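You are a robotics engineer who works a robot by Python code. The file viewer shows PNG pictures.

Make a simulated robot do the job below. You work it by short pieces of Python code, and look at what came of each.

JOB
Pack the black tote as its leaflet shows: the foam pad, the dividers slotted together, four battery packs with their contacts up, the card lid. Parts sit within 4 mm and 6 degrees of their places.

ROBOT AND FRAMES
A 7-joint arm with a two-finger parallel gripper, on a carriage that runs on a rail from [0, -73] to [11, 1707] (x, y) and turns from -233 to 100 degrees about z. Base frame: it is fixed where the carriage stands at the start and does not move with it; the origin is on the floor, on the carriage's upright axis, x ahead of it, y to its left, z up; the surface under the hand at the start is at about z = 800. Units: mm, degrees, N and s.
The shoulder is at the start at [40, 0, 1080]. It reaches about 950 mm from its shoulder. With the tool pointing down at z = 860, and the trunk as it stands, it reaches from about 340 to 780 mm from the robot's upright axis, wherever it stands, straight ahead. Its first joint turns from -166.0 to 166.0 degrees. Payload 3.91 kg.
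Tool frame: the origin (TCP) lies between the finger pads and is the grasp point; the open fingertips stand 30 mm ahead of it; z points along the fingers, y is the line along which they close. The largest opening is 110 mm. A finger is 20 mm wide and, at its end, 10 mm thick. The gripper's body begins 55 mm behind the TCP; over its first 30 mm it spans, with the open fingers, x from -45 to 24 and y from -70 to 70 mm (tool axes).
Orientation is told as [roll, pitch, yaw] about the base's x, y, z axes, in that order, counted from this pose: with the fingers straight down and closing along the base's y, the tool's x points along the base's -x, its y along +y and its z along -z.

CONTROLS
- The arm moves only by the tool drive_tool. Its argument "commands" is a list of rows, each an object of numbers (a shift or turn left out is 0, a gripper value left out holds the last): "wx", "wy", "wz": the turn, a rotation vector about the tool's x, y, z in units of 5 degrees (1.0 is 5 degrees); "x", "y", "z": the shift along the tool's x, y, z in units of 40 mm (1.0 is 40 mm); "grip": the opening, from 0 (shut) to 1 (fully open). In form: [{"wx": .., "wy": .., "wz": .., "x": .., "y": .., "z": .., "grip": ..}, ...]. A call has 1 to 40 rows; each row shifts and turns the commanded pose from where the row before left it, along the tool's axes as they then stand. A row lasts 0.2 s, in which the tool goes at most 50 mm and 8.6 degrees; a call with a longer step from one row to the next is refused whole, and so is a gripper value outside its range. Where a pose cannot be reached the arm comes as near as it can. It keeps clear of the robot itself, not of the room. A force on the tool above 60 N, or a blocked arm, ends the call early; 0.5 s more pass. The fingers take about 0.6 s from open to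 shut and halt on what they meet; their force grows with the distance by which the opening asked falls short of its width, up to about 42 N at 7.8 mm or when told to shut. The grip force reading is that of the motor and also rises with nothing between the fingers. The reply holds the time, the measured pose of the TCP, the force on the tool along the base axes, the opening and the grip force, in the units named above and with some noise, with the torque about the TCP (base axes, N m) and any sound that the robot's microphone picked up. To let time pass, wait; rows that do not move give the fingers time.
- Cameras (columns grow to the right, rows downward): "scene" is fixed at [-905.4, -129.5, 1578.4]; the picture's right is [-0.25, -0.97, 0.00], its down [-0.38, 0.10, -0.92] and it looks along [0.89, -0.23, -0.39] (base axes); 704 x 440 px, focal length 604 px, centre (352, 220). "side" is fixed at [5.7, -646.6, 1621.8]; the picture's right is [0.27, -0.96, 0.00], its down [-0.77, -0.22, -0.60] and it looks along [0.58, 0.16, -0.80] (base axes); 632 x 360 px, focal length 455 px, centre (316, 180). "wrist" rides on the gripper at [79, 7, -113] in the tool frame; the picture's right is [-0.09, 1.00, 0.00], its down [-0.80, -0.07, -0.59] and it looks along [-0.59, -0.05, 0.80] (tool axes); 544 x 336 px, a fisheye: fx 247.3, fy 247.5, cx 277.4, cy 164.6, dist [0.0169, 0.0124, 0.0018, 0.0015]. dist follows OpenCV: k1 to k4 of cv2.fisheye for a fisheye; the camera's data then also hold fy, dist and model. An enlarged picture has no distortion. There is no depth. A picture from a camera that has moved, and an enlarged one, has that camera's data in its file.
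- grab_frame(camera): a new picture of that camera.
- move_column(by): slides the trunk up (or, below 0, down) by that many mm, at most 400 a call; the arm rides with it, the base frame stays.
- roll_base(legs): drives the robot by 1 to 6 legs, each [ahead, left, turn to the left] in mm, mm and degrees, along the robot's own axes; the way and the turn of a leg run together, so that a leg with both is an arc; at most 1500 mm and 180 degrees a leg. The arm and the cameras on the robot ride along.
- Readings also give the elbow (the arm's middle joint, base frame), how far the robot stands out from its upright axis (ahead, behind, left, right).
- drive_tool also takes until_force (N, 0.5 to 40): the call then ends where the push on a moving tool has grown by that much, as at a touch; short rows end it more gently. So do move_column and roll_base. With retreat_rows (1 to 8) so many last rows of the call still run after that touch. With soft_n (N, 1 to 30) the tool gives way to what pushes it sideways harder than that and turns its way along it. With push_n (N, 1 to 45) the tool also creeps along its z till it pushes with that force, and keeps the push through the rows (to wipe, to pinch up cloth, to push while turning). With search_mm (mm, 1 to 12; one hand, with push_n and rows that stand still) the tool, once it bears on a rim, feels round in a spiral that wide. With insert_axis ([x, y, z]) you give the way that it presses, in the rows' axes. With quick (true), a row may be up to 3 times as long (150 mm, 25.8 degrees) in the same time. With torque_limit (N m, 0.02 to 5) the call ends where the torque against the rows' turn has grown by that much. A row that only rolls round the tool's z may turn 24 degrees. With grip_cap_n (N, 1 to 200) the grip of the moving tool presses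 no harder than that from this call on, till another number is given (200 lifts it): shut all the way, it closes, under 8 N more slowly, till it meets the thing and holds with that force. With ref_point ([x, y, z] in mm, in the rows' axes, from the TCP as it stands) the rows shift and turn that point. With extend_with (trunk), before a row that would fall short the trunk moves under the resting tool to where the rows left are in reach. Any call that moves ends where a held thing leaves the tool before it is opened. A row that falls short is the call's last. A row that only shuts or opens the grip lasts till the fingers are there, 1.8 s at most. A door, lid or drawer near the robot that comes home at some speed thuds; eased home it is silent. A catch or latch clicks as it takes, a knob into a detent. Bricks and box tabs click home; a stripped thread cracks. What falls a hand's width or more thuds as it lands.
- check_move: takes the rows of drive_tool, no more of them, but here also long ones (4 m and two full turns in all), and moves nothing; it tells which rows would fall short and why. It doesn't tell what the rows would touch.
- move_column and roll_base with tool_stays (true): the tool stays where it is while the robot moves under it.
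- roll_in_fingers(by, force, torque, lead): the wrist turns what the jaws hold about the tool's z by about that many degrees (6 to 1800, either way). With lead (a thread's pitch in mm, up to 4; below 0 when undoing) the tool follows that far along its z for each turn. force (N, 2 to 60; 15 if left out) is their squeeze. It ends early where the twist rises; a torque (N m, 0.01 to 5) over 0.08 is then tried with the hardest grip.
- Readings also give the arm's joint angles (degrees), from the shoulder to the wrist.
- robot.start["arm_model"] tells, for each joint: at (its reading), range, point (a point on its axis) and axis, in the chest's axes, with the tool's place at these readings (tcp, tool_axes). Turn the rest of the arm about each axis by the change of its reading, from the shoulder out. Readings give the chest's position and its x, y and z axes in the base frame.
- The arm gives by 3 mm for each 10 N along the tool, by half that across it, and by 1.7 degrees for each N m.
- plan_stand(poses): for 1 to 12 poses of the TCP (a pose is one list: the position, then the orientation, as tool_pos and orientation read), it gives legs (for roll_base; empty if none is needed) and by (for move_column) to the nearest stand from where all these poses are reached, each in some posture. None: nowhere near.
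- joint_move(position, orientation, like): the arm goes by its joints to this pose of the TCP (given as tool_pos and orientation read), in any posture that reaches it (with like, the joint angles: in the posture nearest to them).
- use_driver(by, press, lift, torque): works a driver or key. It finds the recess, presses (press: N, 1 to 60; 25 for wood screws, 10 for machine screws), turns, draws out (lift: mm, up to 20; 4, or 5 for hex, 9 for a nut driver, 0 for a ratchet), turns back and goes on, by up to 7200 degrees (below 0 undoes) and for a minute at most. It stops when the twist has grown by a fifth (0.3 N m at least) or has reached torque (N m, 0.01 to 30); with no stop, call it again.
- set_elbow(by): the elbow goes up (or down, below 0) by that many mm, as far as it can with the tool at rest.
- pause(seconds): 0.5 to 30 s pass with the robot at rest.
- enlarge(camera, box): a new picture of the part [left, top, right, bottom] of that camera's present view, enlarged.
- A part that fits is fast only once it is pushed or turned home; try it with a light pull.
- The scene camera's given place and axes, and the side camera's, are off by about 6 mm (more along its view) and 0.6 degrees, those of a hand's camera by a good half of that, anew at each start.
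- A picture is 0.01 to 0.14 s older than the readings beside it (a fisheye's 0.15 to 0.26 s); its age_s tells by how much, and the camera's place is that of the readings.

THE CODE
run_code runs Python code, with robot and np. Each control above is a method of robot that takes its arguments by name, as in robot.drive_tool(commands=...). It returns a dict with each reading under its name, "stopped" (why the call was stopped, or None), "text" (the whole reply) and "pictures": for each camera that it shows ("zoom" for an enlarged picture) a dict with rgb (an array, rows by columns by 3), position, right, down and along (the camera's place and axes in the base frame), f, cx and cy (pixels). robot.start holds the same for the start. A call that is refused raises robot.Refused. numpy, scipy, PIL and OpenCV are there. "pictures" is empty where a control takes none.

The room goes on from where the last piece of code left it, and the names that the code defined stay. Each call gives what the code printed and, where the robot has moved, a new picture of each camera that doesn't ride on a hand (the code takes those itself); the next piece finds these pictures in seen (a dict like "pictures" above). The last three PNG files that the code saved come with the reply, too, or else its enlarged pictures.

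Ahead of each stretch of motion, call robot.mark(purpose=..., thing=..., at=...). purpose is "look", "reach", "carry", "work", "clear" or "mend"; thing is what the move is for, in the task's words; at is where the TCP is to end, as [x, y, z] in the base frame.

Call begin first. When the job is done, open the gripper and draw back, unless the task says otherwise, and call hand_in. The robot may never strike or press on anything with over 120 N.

Request:
begin()

```text
The code runs in /workdir/runs/start0.
time_s: 0.0
tool_pos: [207.7, -422.5, 1094.4]
orientation: [0.0, 0.0, 0.1]
wrist_force: [-0.1, -0.3, -0.3]
moment: [0.04, -0.01, -0.02]
gripper_width: 109.9
grasp_force: 0.1
joint angles: [65.9, 13.0, -2.8, 106.2, 0.7, 60.9, -69.0]
elbow: [86.8, -113.6, 1440.9]
trunk travel left (down, up): [-525.0, 65.0]
robot x, y, heading: [4.5, -2.4, -0.2]
stands out: [259.0, 209.0, 1918.0, 493.0]
chest position: [-0.7, -0.5, 1080.2]
chest axes: [[1.0, 0.0, 0.0], [0.0, 1.0, 0.0], [0.0, 0.0, 1.0]]
at 0 s; pictures: scene, side
```

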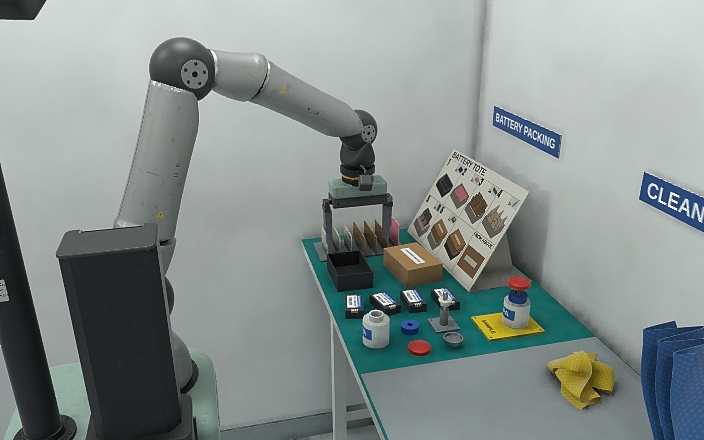

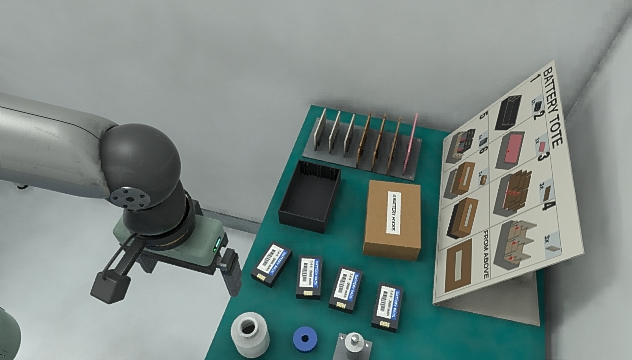

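```python
from PIL import Image
import json
print(robot.start.keys())
for k,v in robot.start.items():
    if k not in('pictures',): print(k,v)
def sv(p,n): Image.fromarray(p['rgb']).save(n)
r=robot.enlarge(camera='side',box=[420,50,600,310]); sv(r['pictures']['zoom'],'a.png'); print(r['text']); print(r['pictures']['zoom']['rgb'].shape)
r=robot.enlarge(camera='scene',box=[400,140,540,300]); sv(r['pictures']['zoom'],'b.png')
r=robot.enlarge(camera='side',box=[260,95,440,270]); sv(r['pictures']['zoom'],'c.png')
print({k:v for k,v in r['pictures']['zoom'].items() if k!='rgb'})
```

```text
dict_keys(['stopped', 'text', 'time_s', 'tool_pos', 'orientation', 'wrist_force', 'moment', 'gripper_width', 'grasp_force', 'joint angles', 'elbow', 'trunk travel left (down, up)', 'robot x, y, heading', 'stands out', 'chest position', 'chest axes', 'pictures', 'arm_model'])
stopped None
text time_s: 0.0
tool_pos: [207.7, -422.5, 1094.4]
orientation: [0.0, 0.0, 0.1]
wrist_force: [-0.1, -0.3, -0.3]
moment: [0.04, -0.01, -0.02]
gripper_width: 109.9
grasp_force: 0.1
joint angles: [65.9, 13.0, -2.8, 106.2, 0.7, 60.9, -69.0]
elbow: [86.8, -113.6, 1440.9]
trunk travel left (down, up): [-525.0, 65.0]
robot x, y, heading: [4.5, -2.4, -0.2]
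stands out: [259.0, 209.0, 1918.0, 493.0]
chest position: [-0.7, -0.5, 1080.2]
chest axes: [[1.0, 0.0, 0.0], [0.0, 1.0, 0.0], [0.0, 0.0, 1.0]]
time_s 0.0
tool_pos [207.7, -422.5, 1094.4]
orientation [0.0, 0.0, 0.1]
wrist_force [-0.1, -0.3, -0.3]
moment [0.04, -0.01, -0.02]
gripper_width 109.9
grasp_force 0.1
joint angles [65.9, 13.0, -2.8, 106.2, 0.7, 60.9, -69.0]
elbow [86.8, -113.6, 1440.9]
trunk travel left (down, up) [-525.0, 65.0]
robot x, y, heading [4.5, -2.4, -0.2]
stands out [259.0, 209.0, 1918.0, 493.0]
chest position [-0.7, -0.5, 1080.2]
chest axes [[1.0, 0.0, 0.0], [0.0, 1.0, 0.0], [0.0, 0.0, 1.0]]
arm_model {'at': [65.94, 12.98, -2.76, 106.16, 0.71, 60.87, -68.98], 'range': [[-164.0, 164.0], [-84.0, 118.0], [-147.0, 147.0], [2.0, 147.0], [-164.0, 164.0], [-115.0, 115.0], [-172.0, 172.0]], 'point': [[40.0, 0.0, -160.0], [40.0, 0.0, 0.0], [50.4, -23.4, 111.1], [88.2, -112.3, 361.8], [131.3, -223.2, 338.7], [208.0, -422.8, 219.6], [208.1, -422.8, 149.6]], 'axis': [[0.0, 0.0, -1.0], [0.9131, 0.4078, 0.0], [0.0916, -0.2052, 0.9744], [0.9312, 0.3645, -0.0108], [0.3135, -0.8154, -0.4867], [0.9334, 0.3589, 0.0], [0.0001, -0.0001, -1.0]], 'slides': [False, False, False, False, False, False, False], 'tcp': [208.1, -422.9, 14.6], 'tool_axes': [[-1.0, -0.0001, -0.0001], [-0.0001, 1.0, -0.0001], [0.0001, -0.0001, -1.0]]}
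1.38 times; it has an f, cx and cy of its own
(360, 632, 3)
{'position': array([   5.7, -646.6, 1621.8]), 'right': array([ 0.2708, -0.9626,  0.    ]), 'down': array([-0.7683, -0.2161, -0.6025]), 'along': array([ 0.58  ,  0.1631, -0.7981]), 'f': 935.3, 'cx': 246.1, 'cy': 174.9, 'age_s': 0.064}
at 0 s; pictures: a.png, b.png, c.png
```

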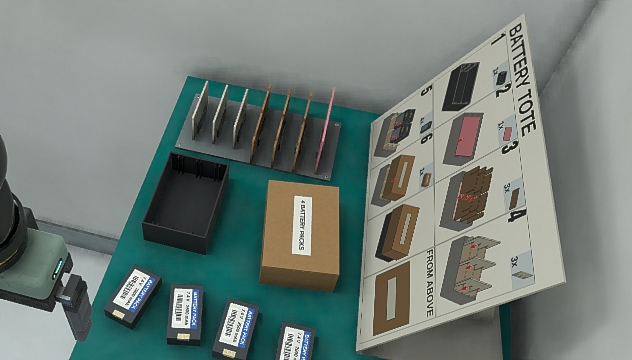

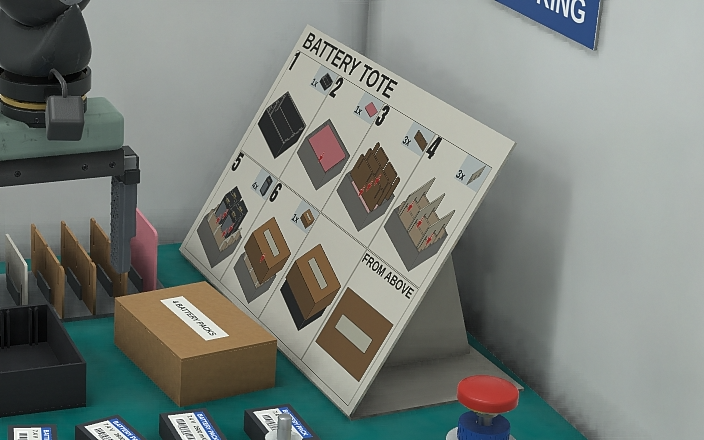

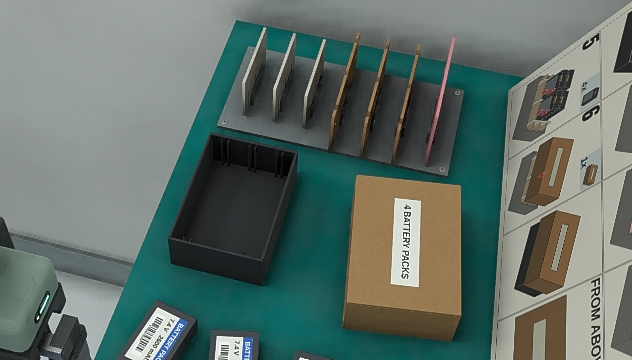

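```python
def zoom(cam,box):
    return robot.enlarge(camera=cam,box=box)['pictures']['zoom']
def montage(ps,cols,name,scale=1):
    ims=[p['rgb'] if isinstance(p,dict) else p for p in ps]
    h=max(i.shape[0] for i in ims);w=max(i.shape[1] for i in ims)
    rows=(len(ims)+cols-1)//cols
    M=np.zeros((h*rows,w*cols,3),np.uint8)
    for k,i in enumerate(ims):
        M[(k//cols)*h:(k//cols)*h+i.shape[0],(k%cols)*w:(k%cols)*w+i.shape[1]]=i
    im=Image.fromarray(M)
    if scale!=1: im=im.resize((int(im.width*scale),int(im.height*scale)),Image.LANCZOS)
    im.save(name)
def zb(cam,cx,cy,w):
    asp={'scene':440/704,'side':360/632,'wrist':336/544}[cam]
    return zoom(cam,[cx-w/2,cy-w*asp/2,cx+w/2,cy+w*asp/2])
montage([zb('scene',453,183,70),zb('scene',484,208,80),zb('scene',432,222,80),zb('scene',465,252,80)],2,'a.png')
montage([zb('side',520,125,110),zb('side',520,190,100),zb('side',523,242,110),zb('side',467,160,110)],2,'b.png')
```

```text
at 0 s; pictures: a.png, b.png
```

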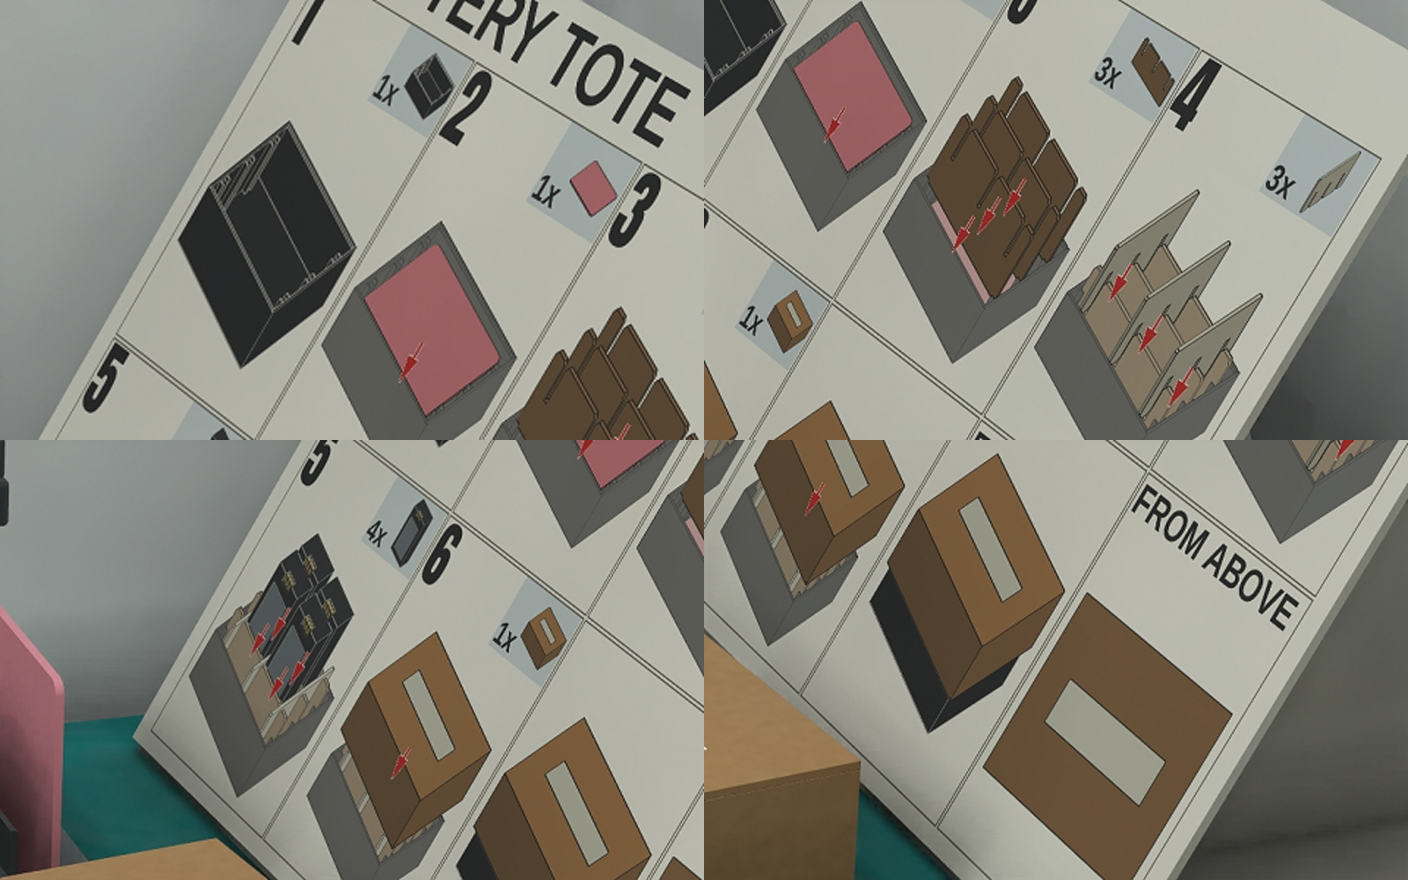

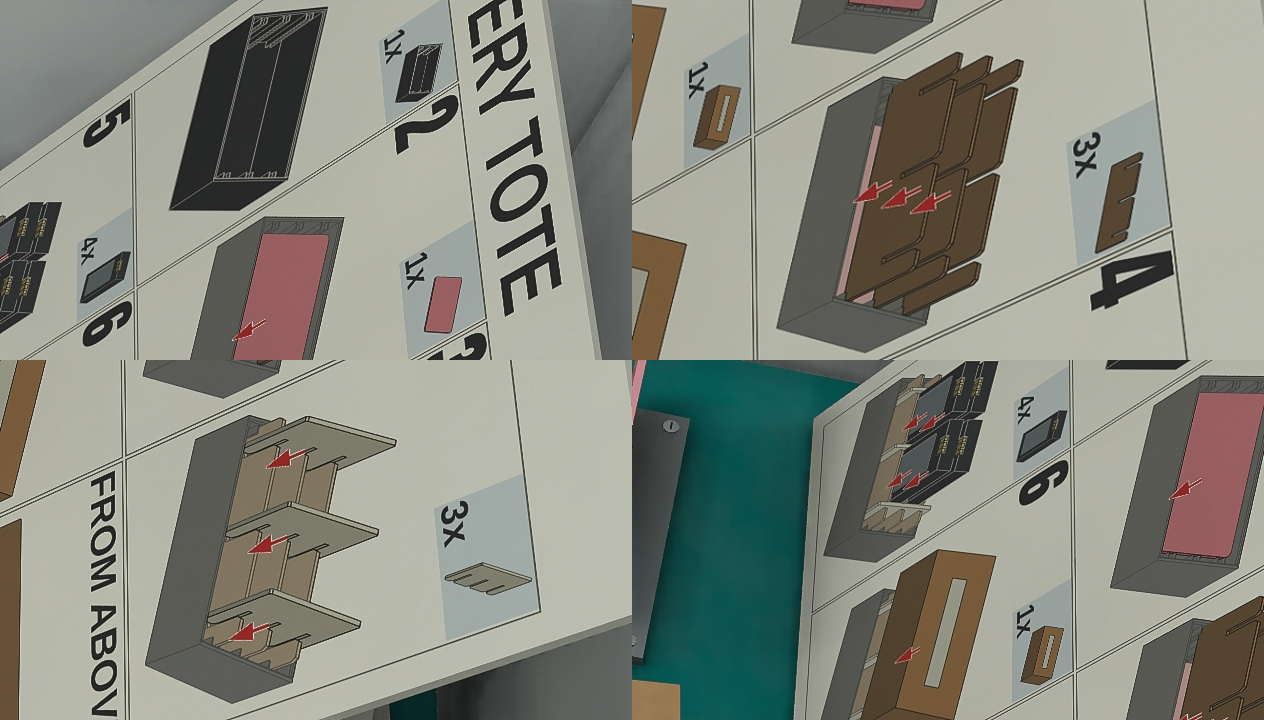

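```python
montage([zb('side',335,135,105),zb('side',390,143,120),zb('side',310,196,135),zb('side',392,220,160)],2,'a.png')
montage([zb('side',288,272,105),zb('side',368,298,130),zb('scene',350,257,90),zb('scene',385,240,90)],2,'b.png')
montage([zb('scene',372,303,70),zb('scene',430,300,70),zb('scene',412,265,80),robot.grab_frame(camera='wrist')['pictures']['wrist']],2,'c.png')
```

```text
at 0 s; pictures: a.png, b.png, c.png
```

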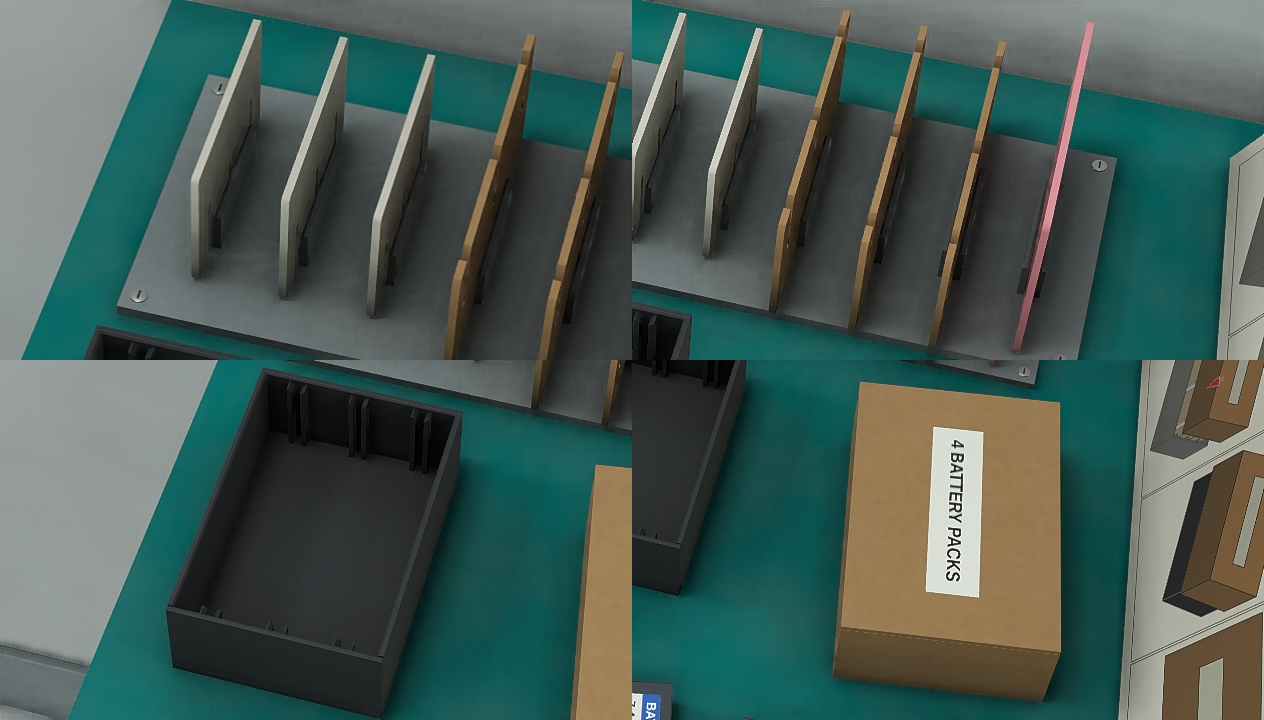

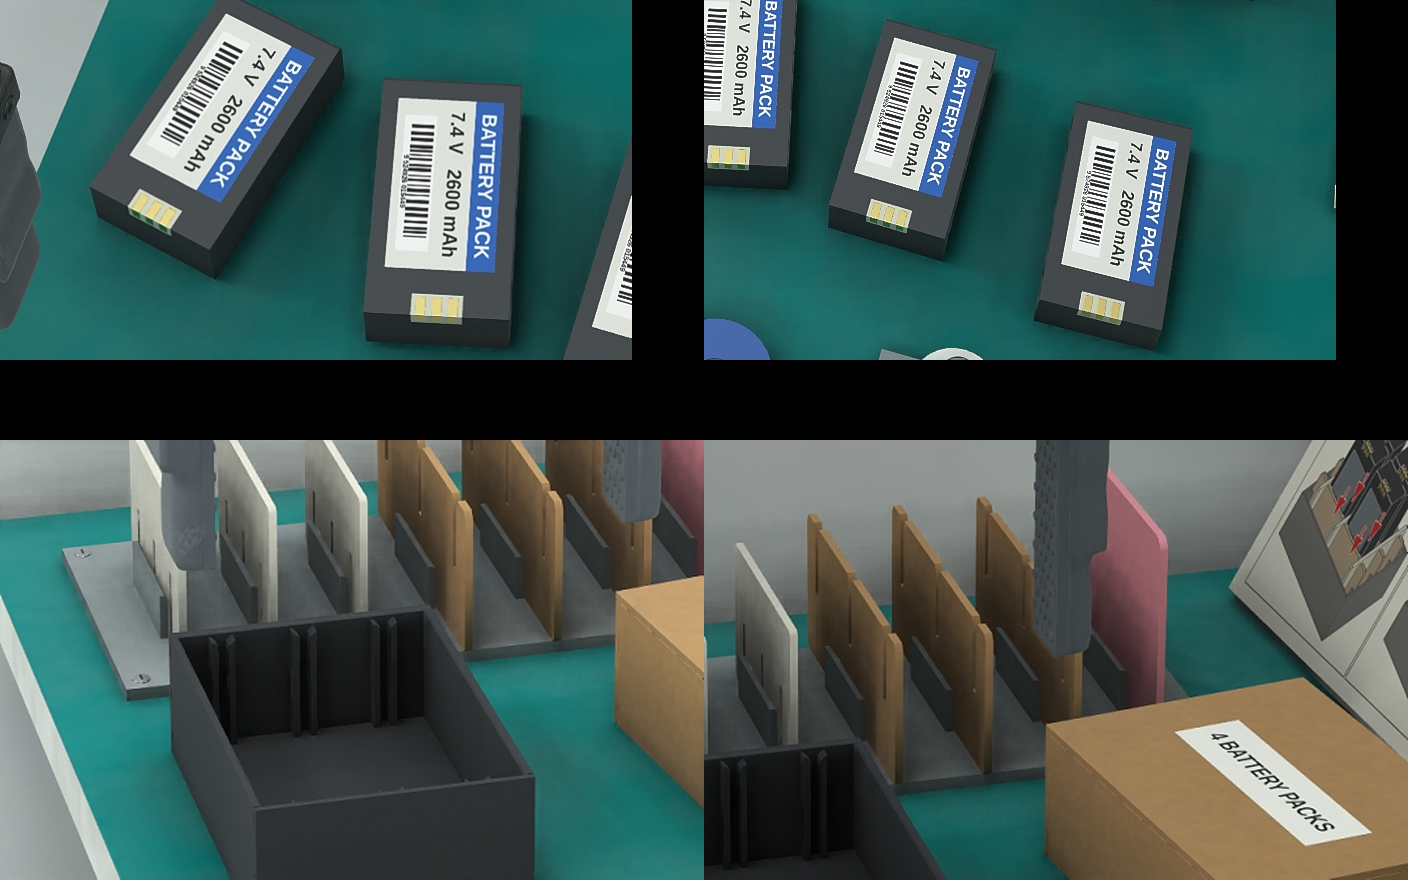

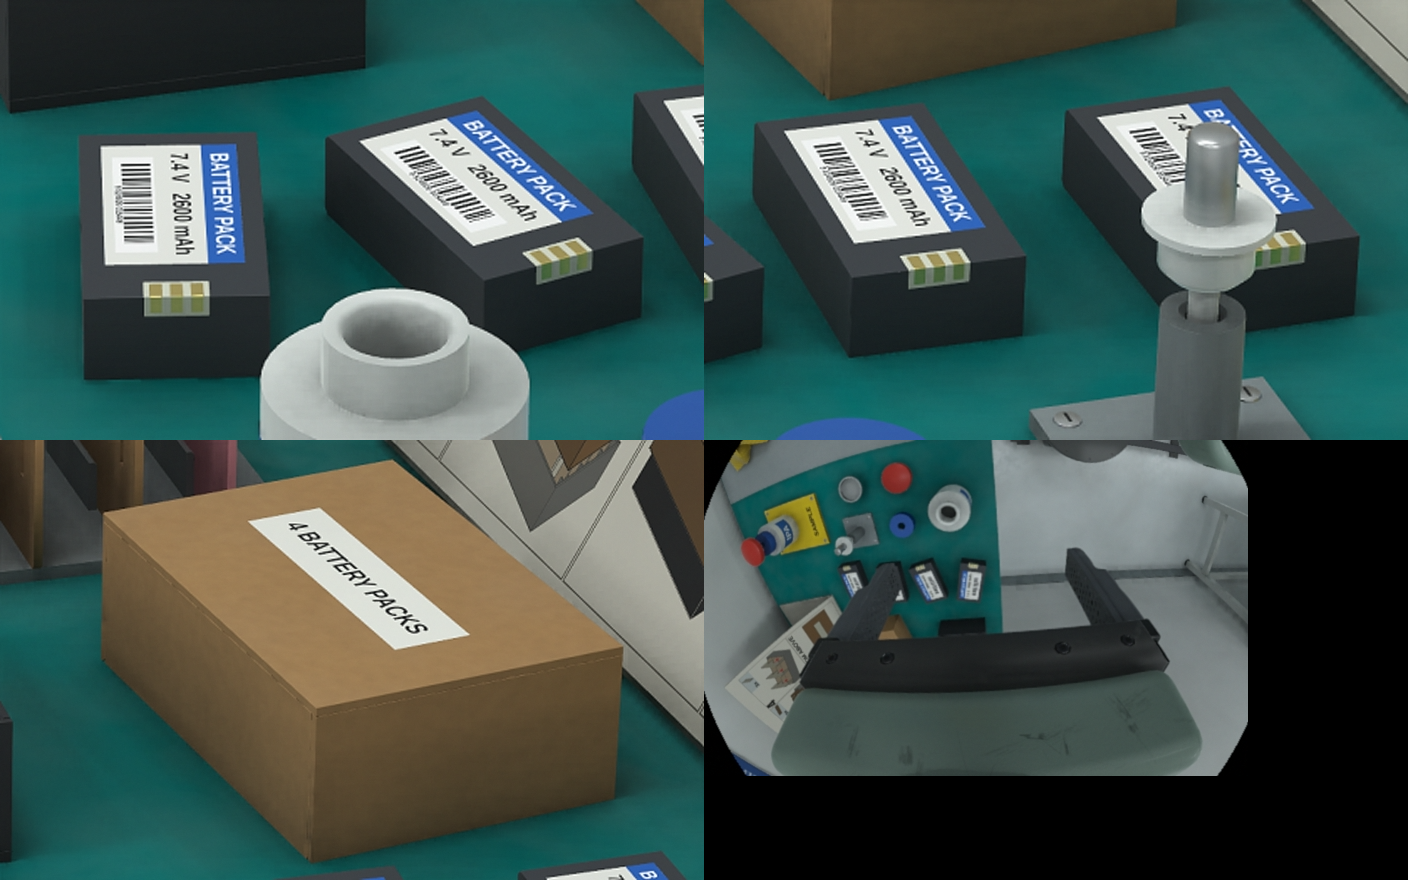

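```python
import cv2, time, pickle
from scipy.spatial.transform import Rotation as Rot
from scipy.optimize import least_squares
np.set_printoptions(precision=2,suppress=True,linewidth=150)
W=robot.grab_frame(camera='wrist')['pictures']['wrist']
print({k:v for k,v in W.items() if k!='rgb'})
t=time.time();z=zb('wrist',220,140,90);print(time.time()-t)
print({k:v for k,v in z.items() if k!='rgb'},z['rgb'].shape)
z2=zb('side',310,196,632/6);print({k:v for k,v in z2.items() if k!='rgb'})
print({k:v for k,v in robot.start['pictures']['side'].items() if k!='rgb'})
print({k:v for k,v in robot.start['pictures']['scene'].items() if k!='rgb'})
montage([z,z2],2,'a.png')
```

```text
{'position': array([ 129.3, -415.6, 1208. ]), 'right': array([ 0.09,  1.  , -0.  ]), 'down': array([ 0.8 , -0.07,  0.59]), 'along': array([ 0.59, -0.05, -0.8 ]), 'f': 247.3, 'cx': 277.4, 'cy': 164.6, 'fy': 247.5, 'dist': array([0.02, 0.01, 0.  , 0.  ]), 'model': 'fisheye', 'age_s': 0.214}
1.1671130657196045
{'position': array([ 129.3, -415.6, 1208. ]), 'right': array([ 0.09,  1.  , -0.  ]), 'down': array([ 0.8 , -0.07,  0.59]), 'along': array([ 0.59, -0.05, -0.8 ]), 'f': 1378.9, 'cx': 612.8, 'cy': 419.0, 'age_s': 0.214} (544, 544, 3)
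{'position': array([   5.7, -646.6, 1621.8]), 'right': array([ 0.27, -0.96,  0.  ]), 'down': array([-0.77, -0.22, -0.6 ]), 'along': array([ 0.58,  0.16, -0.8 ]), 'f': 2726.2, 'cx': 352.0, 'cy': 84.1, 'age_s': 0.064}
{'position': array([   5.7, -646.6, 1621.8]), 'right': array([ 0.27, -0.96,  0.  ]), 'down': array([-0.77, -0.22, -0.6 ]), 'along': array([ 0.58,  0.16, -0.8 ]), 'f': 454.7, 'cx': 316.0, 'cy': 180.0, 'age_s': 0.064}
{'position': array([-905.4, -129.5, 1578.4]), 'right': array([-0.25, -0.97,  0.  ]), 'down': array([-0.38,  0.1 , -0.92]), 'along': array([ 0.89, -0.23, -0.39]), 'f': 604.4, 'cx': 352.0, 'cy': 220.0, 'age_s': 0.064}
at 0 s; pictures: a.png
```

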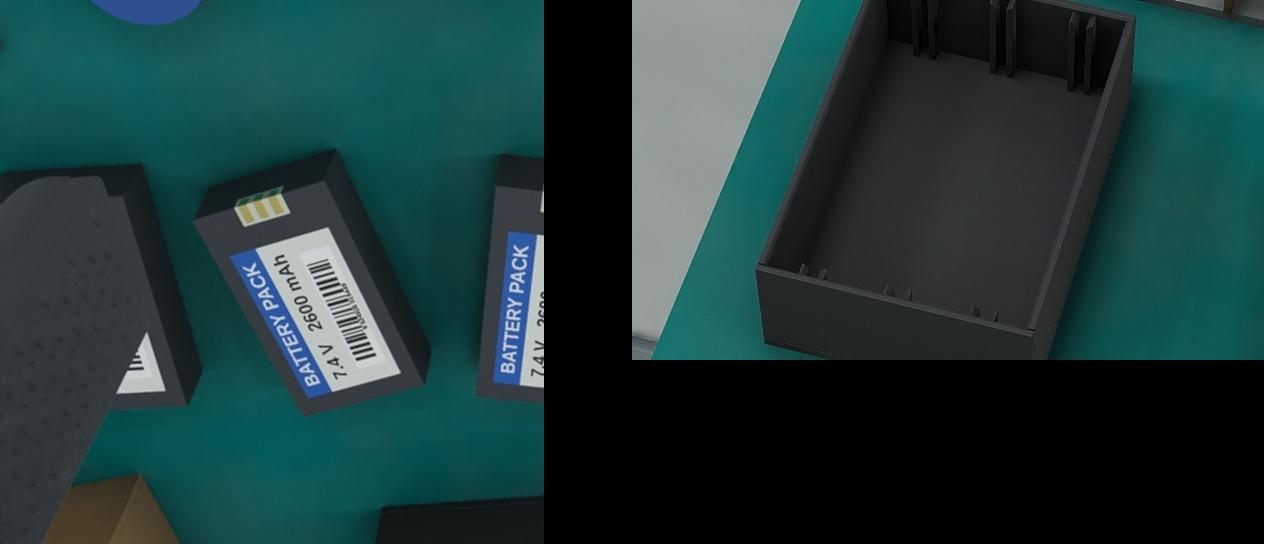

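```python
SZ={'scene':(704,440),'side':(632,360),'wrist':(544,336)}
F0={'scene':604.4,'side':454.7}
def mosaic(cam,box,s=6):
    w,h=SZ[cam]; tw,th=w/s,h/s
    l,t,r,b=box
    nx=max(1,int(np.ceil((r-l-2)/(tw-2))));ny=max(1,int(np.ceil((b-t-2)/(th-2))))
    xs=np.linspace(l+tw/2,r-tw/2,nx) if nx>1 else [(l+r)/2]
    ys=np.linspace(t+th/2,b-th/2,ny) if ny>1 else [(t+b)/2]
    f=F0[cam]*s;cx=(w/2-l)*s;cy=(h/2-t)*s
    OW,OH=int((r-l)*s),int((b-t)*s)
    out=np.zeros((OH,OW,3),np.float32);wt=np.zeros((OH,OW),np.float32)
    for y in ys:
        for x in xs:
            z=zb(cam,x,y,tw)
            k=f/z['f']
            A=np.array([[k,0,cx-0.5-k*(z['cx']-0.5)],[0,k,cy-0.5-k*(z['cy']-0.5)]])
            out+=cv2.warpAffine(z['rgb'].astype(np.float32),A,(OW,OH))
            wt+=cv2.warpAffine(np.ones(z['rgb'].shape[:2],np.float32),A,(OW,OH))
    out=(out/np.maximum(wt,1e-3)[...,None]).clip(0,255).astype(np.uint8)
    return dict(rgb=out,position=z['position'],right=z['right'],down=z['down'],along=z['along'],f=f,cx=cx,cy=cy,cam=cam)
S0=mosaic('side',[100,55,600,360])
C0=mosaic('scene',[290,130,560,380])
print(S0['rgb'].shape,C0['rgb'].shape)
def show(p,box,name=None,k=1,gam=1.0,grid=50,pts=None,lines=None):
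    l,t,r,b=[int(v) for v in box]
    A=np.array([[k,0,-l*k+0.5*k-0.5],[0,k,-t*k+0.5*k-0.5]],float)
    im=cv2.warpAffine(p['rgb'],A,(int((r-l)*k),int((b-t)*k)),flags=cv2.INTER_CUBIC)
    if gam!=1: im=(255*(im/255.)**gam).astype(np.uint8)
    im=np.ascontiguousarray(im)
    if grid:
        for x in range((l//grid+1)*grid,r,grid):
            X=int((x-l)*k);cv2.line(im,(X,0),(X,8),(255,255,0),1);cv2.putText(im,str(x),(X-14,20),0,0.38,(255,255,0),1)
        for y in range((t//grid+1)*grid,b,grid):
            Y=int((y-t)*k);cv2.line(im,(0,Y),(8,Y),(255,255,0),1);cv2.putText(im,str(y),(10,Y+4),0,0.38,(255,255,0),1)
    q=lambda u:(int(round(((u[0]-l)*k-0.5)*16)),int(round(((u[1]-t)*k-0.5)*16)))
    if lines is not None:
        for a,c in lines: cv2.line(im,q(a),q(c),(255,0,0),1,cv2.LINE_AA,4)
    if pts is not None:
        for u in pts: cv2.circle(im,q(u),48,(255,0,255),1,cv2.LINE_AA,4)
    if name: Image.fromarray(im).save(name)
    return im
show(S0,[1000,250,2000,1300],'a.png',gam=0.7,grid=100)
show(C0,[0,450,1100,1200],'b.png',gam=0.7,grid=100)
show(S0,[700,1050,1900,1830],'c.png',gam=0.7,grid=100)
```

```text
(1830, 3000, 3) (1500, 1620, 3)
at 0 s; pictures: a.png, b.png, c.png
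```

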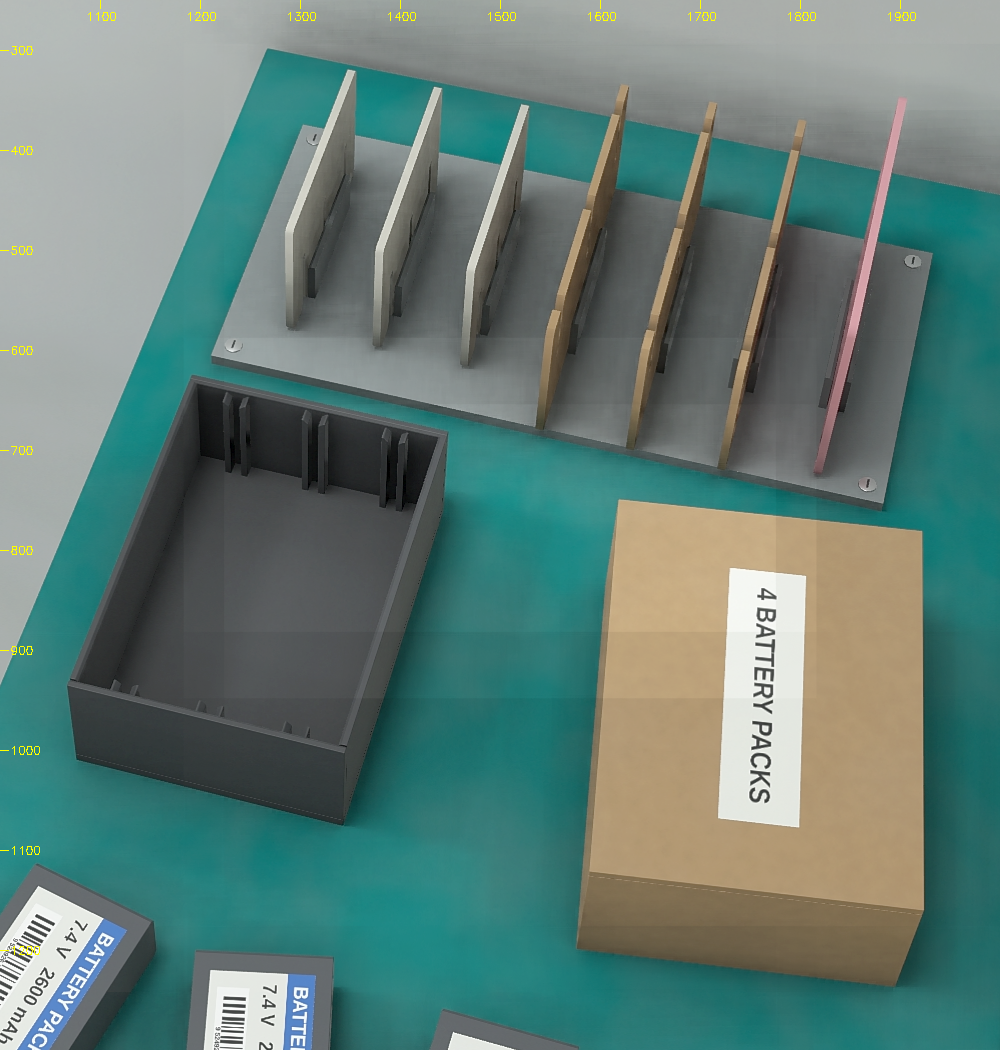

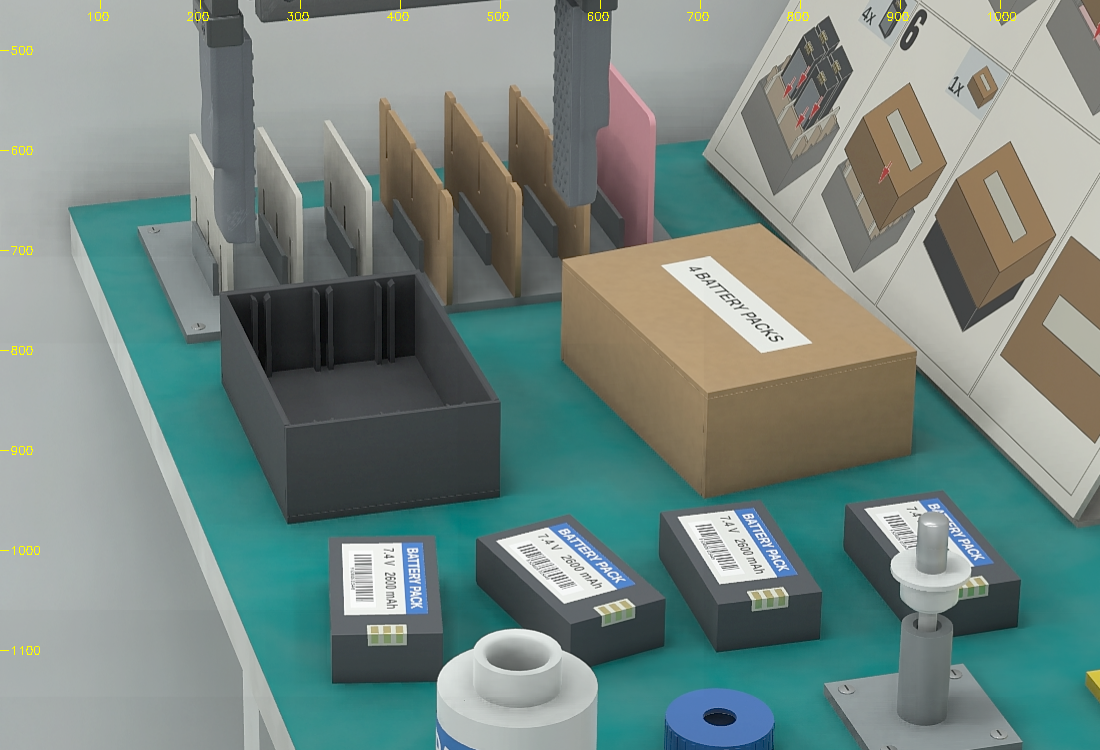

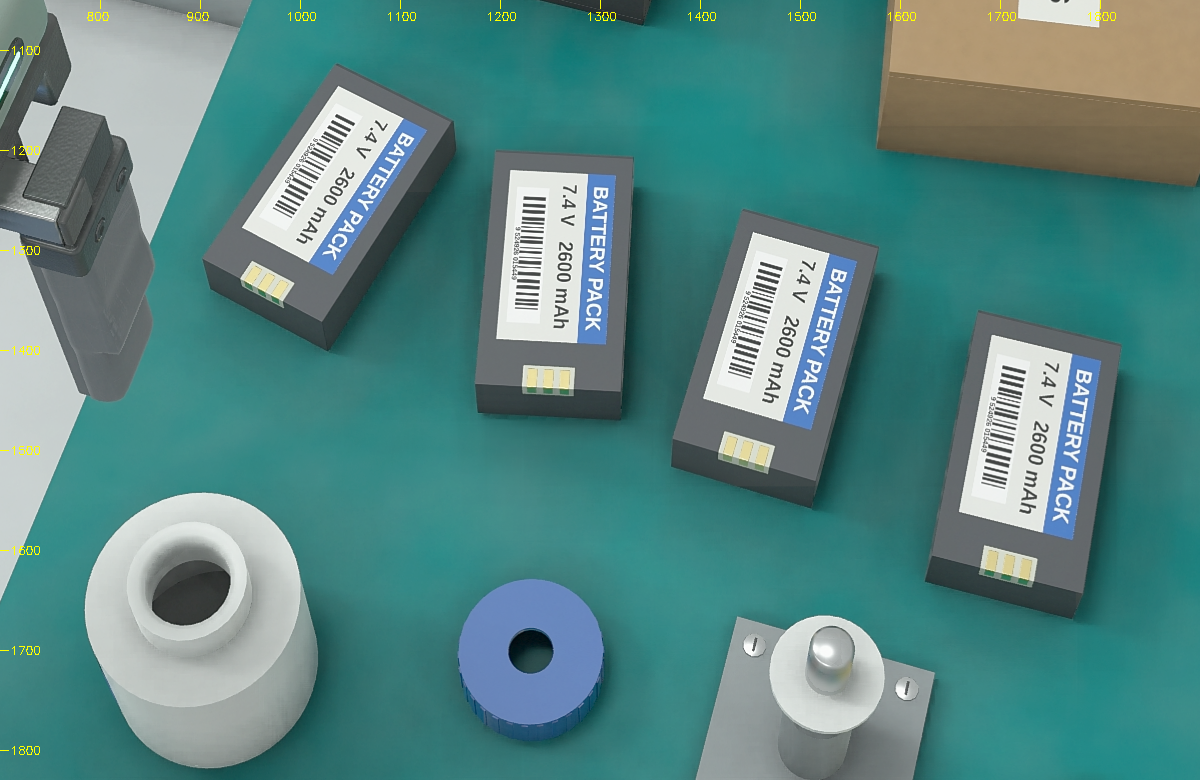

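```python
def proj(p,X):
    X=np.atleast_2d(np.array(X,float))-p['position']
    x,y,z=X@p['right'],X@p['down'],X@p['along']
    if p.get('model')=='fisheye':
        r=np.hypot(x,y);th=np.arctan2(r,z);k=p['dist']
        td=th*(1+k[0]*th**2+k[1]*th**4+k[2]*th**6+k[3]*th**8)
        return np.c_[p['cx']+p['f']*td*x/r,p['cy']+p['fy']*td*y/r]
    return np.c_[p['cx']+p['f']*x/z,p['cy']+p['f']*y/z]
def ray(p,u):
    d=p['along']+p['right']*(u[0]-p['cx'])/p['f']+p['down']*(u[1]-p['cy'])/p['f'];return d/np.linalg.norm(d)
def onz(p,u,z,ax=2):
    d=ray(p,u);return p['position']+d*(z-p['position'][ax])/d[ax]
def tri(obs):
    A=np.zeros((3,3));b=np.zeros(3)
    for p,u in obs:
        d=ray(p,u);M=np.eye(3)-np.outer(d,d);A+=M;b+=M@p['position']
    X=np.linalg.solve(A,b)
    return X,[float(np.linalg.norm(np.cross(X-p['position'],ray(p,u)))) for p,u in obs]
def wmosaic(box,tw=90,f=1400):
    l,t,r,b=box
    nx=max(1,int(np.ceil((r-l-12)/(tw-12))));ny=max(1,int(np.ceil((b-t-12)/(tw-12))))
    xs=np.linspace(l+tw/2,r-tw/2,nx) if nx>1 else [(l+r)/2]
    ys=np.linspace(t+tw/2,b-tw/2,ny) if ny>1 else [(t+b)/2]
    zs=[zoom('wrist',[x-tw/2,y-tw/2,x+tw/2,y+tw/2]) for y in ys for x in xs]
    x0=min(-z['cx']/z['f'] for z in zs);x1=max((z['rgb'].shape[1]-z['cx'])/z['f'] for z in zs)
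    y0=min(-z['cy']/z['f'] for z in zs);y1=max((z['rgb'].shape[0]-z['cy'])/z['f'] for z in zs)
    cx,cy=-x0*f,-y0*f;OW,OH=int((x1-x0)*f),int((y1-y0)*f)
    out=np.zeros((OH,OW,3),np.float32);wt=np.zeros((OH,OW),np.float32)
    for z in zs:
        k=f/z['f']
        A=np.array([[k,0,cx-0.5-k*(z['cx']-0.5)],[0,k,cy-0.5-k*(z['cy']-0.5)]])
        h,w=z['rgb'].shape[:2]
        m=np.minimum.outer(np.minimum(np.arange(h)+1,h-np.arange(h)),np.minimum(np.arange(w)+1,w-np.arange(w))).astype(np.float32)
        out+=cv2.warpAffine(z['rgb'].astype(np.float32)*m[...,None],A,(OW,OH));wt+=cv2.warpAffine(m,A,(OW,OH))
    out=(out/np.maximum(wt,1e-3)[...,None]).clip(0,255).astype(np.uint8)
    d=dict(rgb=out,f=f,cx=cx,cy=cy,cam='wrist')
    for k in('position','right','down','along'): d[k]=np.mean([z[k] for z in zs],0)
    return d
W0=wmosaic([100,10,320,200])
print(W0['rgb'].shape)
show(W0,[0,0,W0['rgb'].shape[1],W0['rgb'].shape[0]],'a.png',gam=0.7,grid=100)
P={'tote_fl':((1193,626),(221,741)),'tote_fr':((1448,683),(417,720)),'tote_nl':((1068,932),(286,877)),'tote_nr':((1345,1000),(501,852)),
'tote_nlb':((1077,1009),(288,973)),'tote_nrb':((1343,1075),(500,946)),
'lid_fl':((1618,750),(562,710)),'lid_fr':((1922,781),(758,674)),'lid_nl':((1589,1118),(708,843)),'lid_nr':((1924,1159),(917,801)),'lid_nlb':((1577,1198),(705,947)),'lid_nrb':((1896,1236),(911,904)),
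'b1_fl':((1036,1114),(329,987)),'b1_fr':((1154,1171),(435,985)),'b1_nl':((903,1309),(331,1085)),'b1_nr':((1024,1371),(443,1083)),'b1_nlb':((910,1340),(332,1133)),
'b3_fl':((1442,1259),(660,962)),'b3_fr':((1578,1296),(762,952)),'b3_nl':((1372,1485),(718,1054)),'b3_nr':((1515,1528),(821,1042)),'b3_nrb':((1512,1557),(820,1089)),
'scr':((1233,595),(197,776)),'scr2':((1313,388),(154,679)),'tab':((1267,299),(69,658)),
'w3f':((1525,356),(327,571)),'L1f':((1625,336),(383,548)),'scr3':((1454,1695),(846,1139)),'scr4':((1607,1739),(956,1124)),'blue':((1231,1701),(720,1167))}
for k,(a,b) in P.items():
    X,e=tri([(S0,a),(C0,b)]);print(k,X,np.round(e,1))
```

```text
(1534, 1711, 3)
tote_fl [ 616.79 -442.46  829.71] [12.4 12.4]
tote_fr [ 619.82 -539.85  826.32] [11.7 11.7]
tote_nl [ 475.62 -440.61  829.19] [11.9 11.9]
tote_nr [ 476.77 -539.24  826.91] [11.7 11.7]
tote_nlb [ 474.56 -440.9   781.14] [11.7 11.7]
tote_nrb [ 475.63 -539.35  779.33] [11.4 11.4]
lid_fl [ 603.33 -607.24  830.58] [11.9 11.9]
lid_fr [ 623.16 -715.02  826.84] [11.2 11.2]
lid_nl [ 453.29 -628.48  830.31] [11.3 11.3]
lid_nr [ 470.64 -736.36  827.52] [10.3 10.3]
lid_nlb [ 452.09 -628.93  777.74] [10.9 10.9]
lid_nrb [ 470.12 -736.59  774.25] [10.2 10.2]
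b1_fl [ 418.79 -446.17  803.75] [11.2 11.2]
b1_fr [ 409.74 -490.87  802.71] [10.9 10.9]
b1_nl [ 339.45 -427.71  804.13] [10.6 10.6]
b1_nr [ 330.13 -472.33  803.32] [10.6 10.6]
b1_nlb [ 338.93 -427.72  781.63] [10.7 10.7]
b3_fl [ 405.9  -591.35  800.67] [10.6 10.6]
b3_fr [ 405.7  -637.74  798.96] [11.1 11.1]
b3_nl [ 324.57 -588.92  801.49] [10.5 10.5]
b3_nr [ 324.12 -634.63  800.  ] [10.1 10.1]
b3_nrb [ 323.63 -635.22  777.37] [10. 10.]
scr [ 670.95 -441.33  785.36] [12.7 12.7]
scr2 [ 787.25 -442.64  786.76] [14. 14.]
tab [ 839.81 -407.14  780.13] [14.3 14.3]
w3f [ 775.23 -533.09  842.32] [13.3 13.3]
L1f [ 797.85 -569.06  841.86] [13.2 13.2]
scr3 [ 274.81 -627.7   783.49] [9.5 9.5]
scr4 [ 274.71 -675.5   782.75] [9.7 9.7]
blue [ 250.75 -564.32  795.84] [9.7 9.7]
at 0 s; pictures: a.png
```

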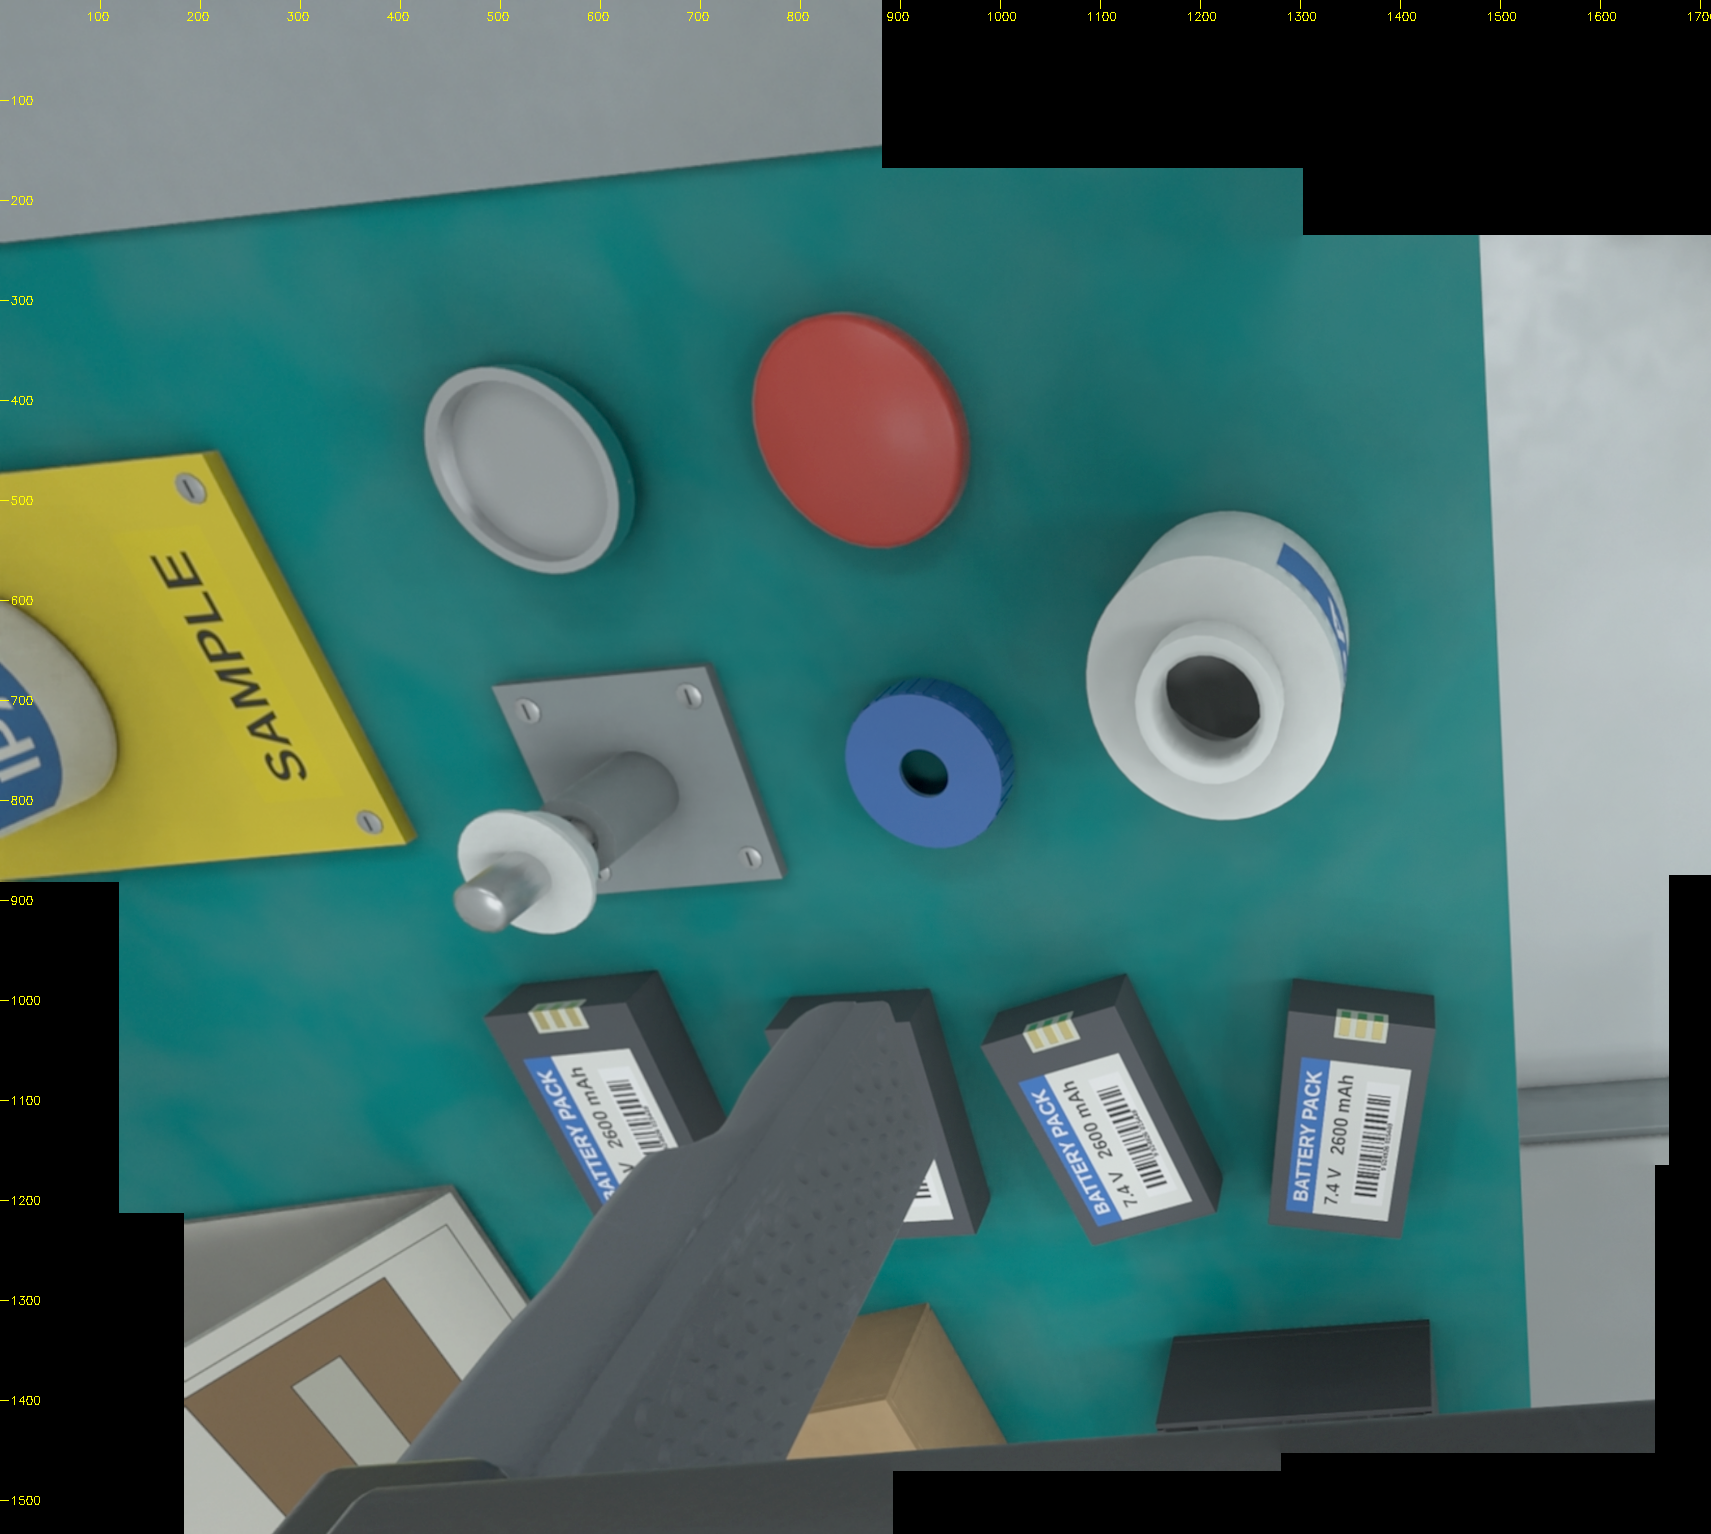

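```python
show(S0,[0,850,900,1500],'a.png',gam=0.7,grid=50,k=1.5)
show(C0,[150,200,700,750],'b.png',gam=0.7,grid=50,k=2)
W0b=wmosaic([90,90,480,260],tw=130,f=700)
show(W0b,[0,0,W0b['rgb'].shape[1],W0b['rgb'].shape[0]],'c.png',gam=0.7,grid=100)
r=robot.grab_frame(camera='wrist');print(r['text'],r.keys())
np.set_printoptions(precision=4)
for i in range(4):
    p=robot.grab_frame(camera='wrist')['pictures']['wrist'];print(p['position'],p['right'],p['along'])
np.set_printoptions(precision=2)
```

```text
taken dict_keys(['stopped', 'text', 'taken', 'pictures'])
[ 129.3 -415.6 1208. ] [ 0.0864  0.9962 -0.0003] [ 0.5921 -0.0515 -0.8042]
[ 129.3 -415.6 1208. ] [ 0.0864  0.9962 -0.0003] [ 0.5921 -0.0515 -0.8042]
[ 129.3 -415.6 1208. ] [ 0.0864  0.9962 -0.0003] [ 0.5921 -0.0515 -0.8042]
[ 129.3 -415.6 1208. ] [ 0.0864  0.9962 -0.0003] [ 0.5921 -0.0515 -0.8042]
at 0 s; pictures: a.png, b.png, c.png
```

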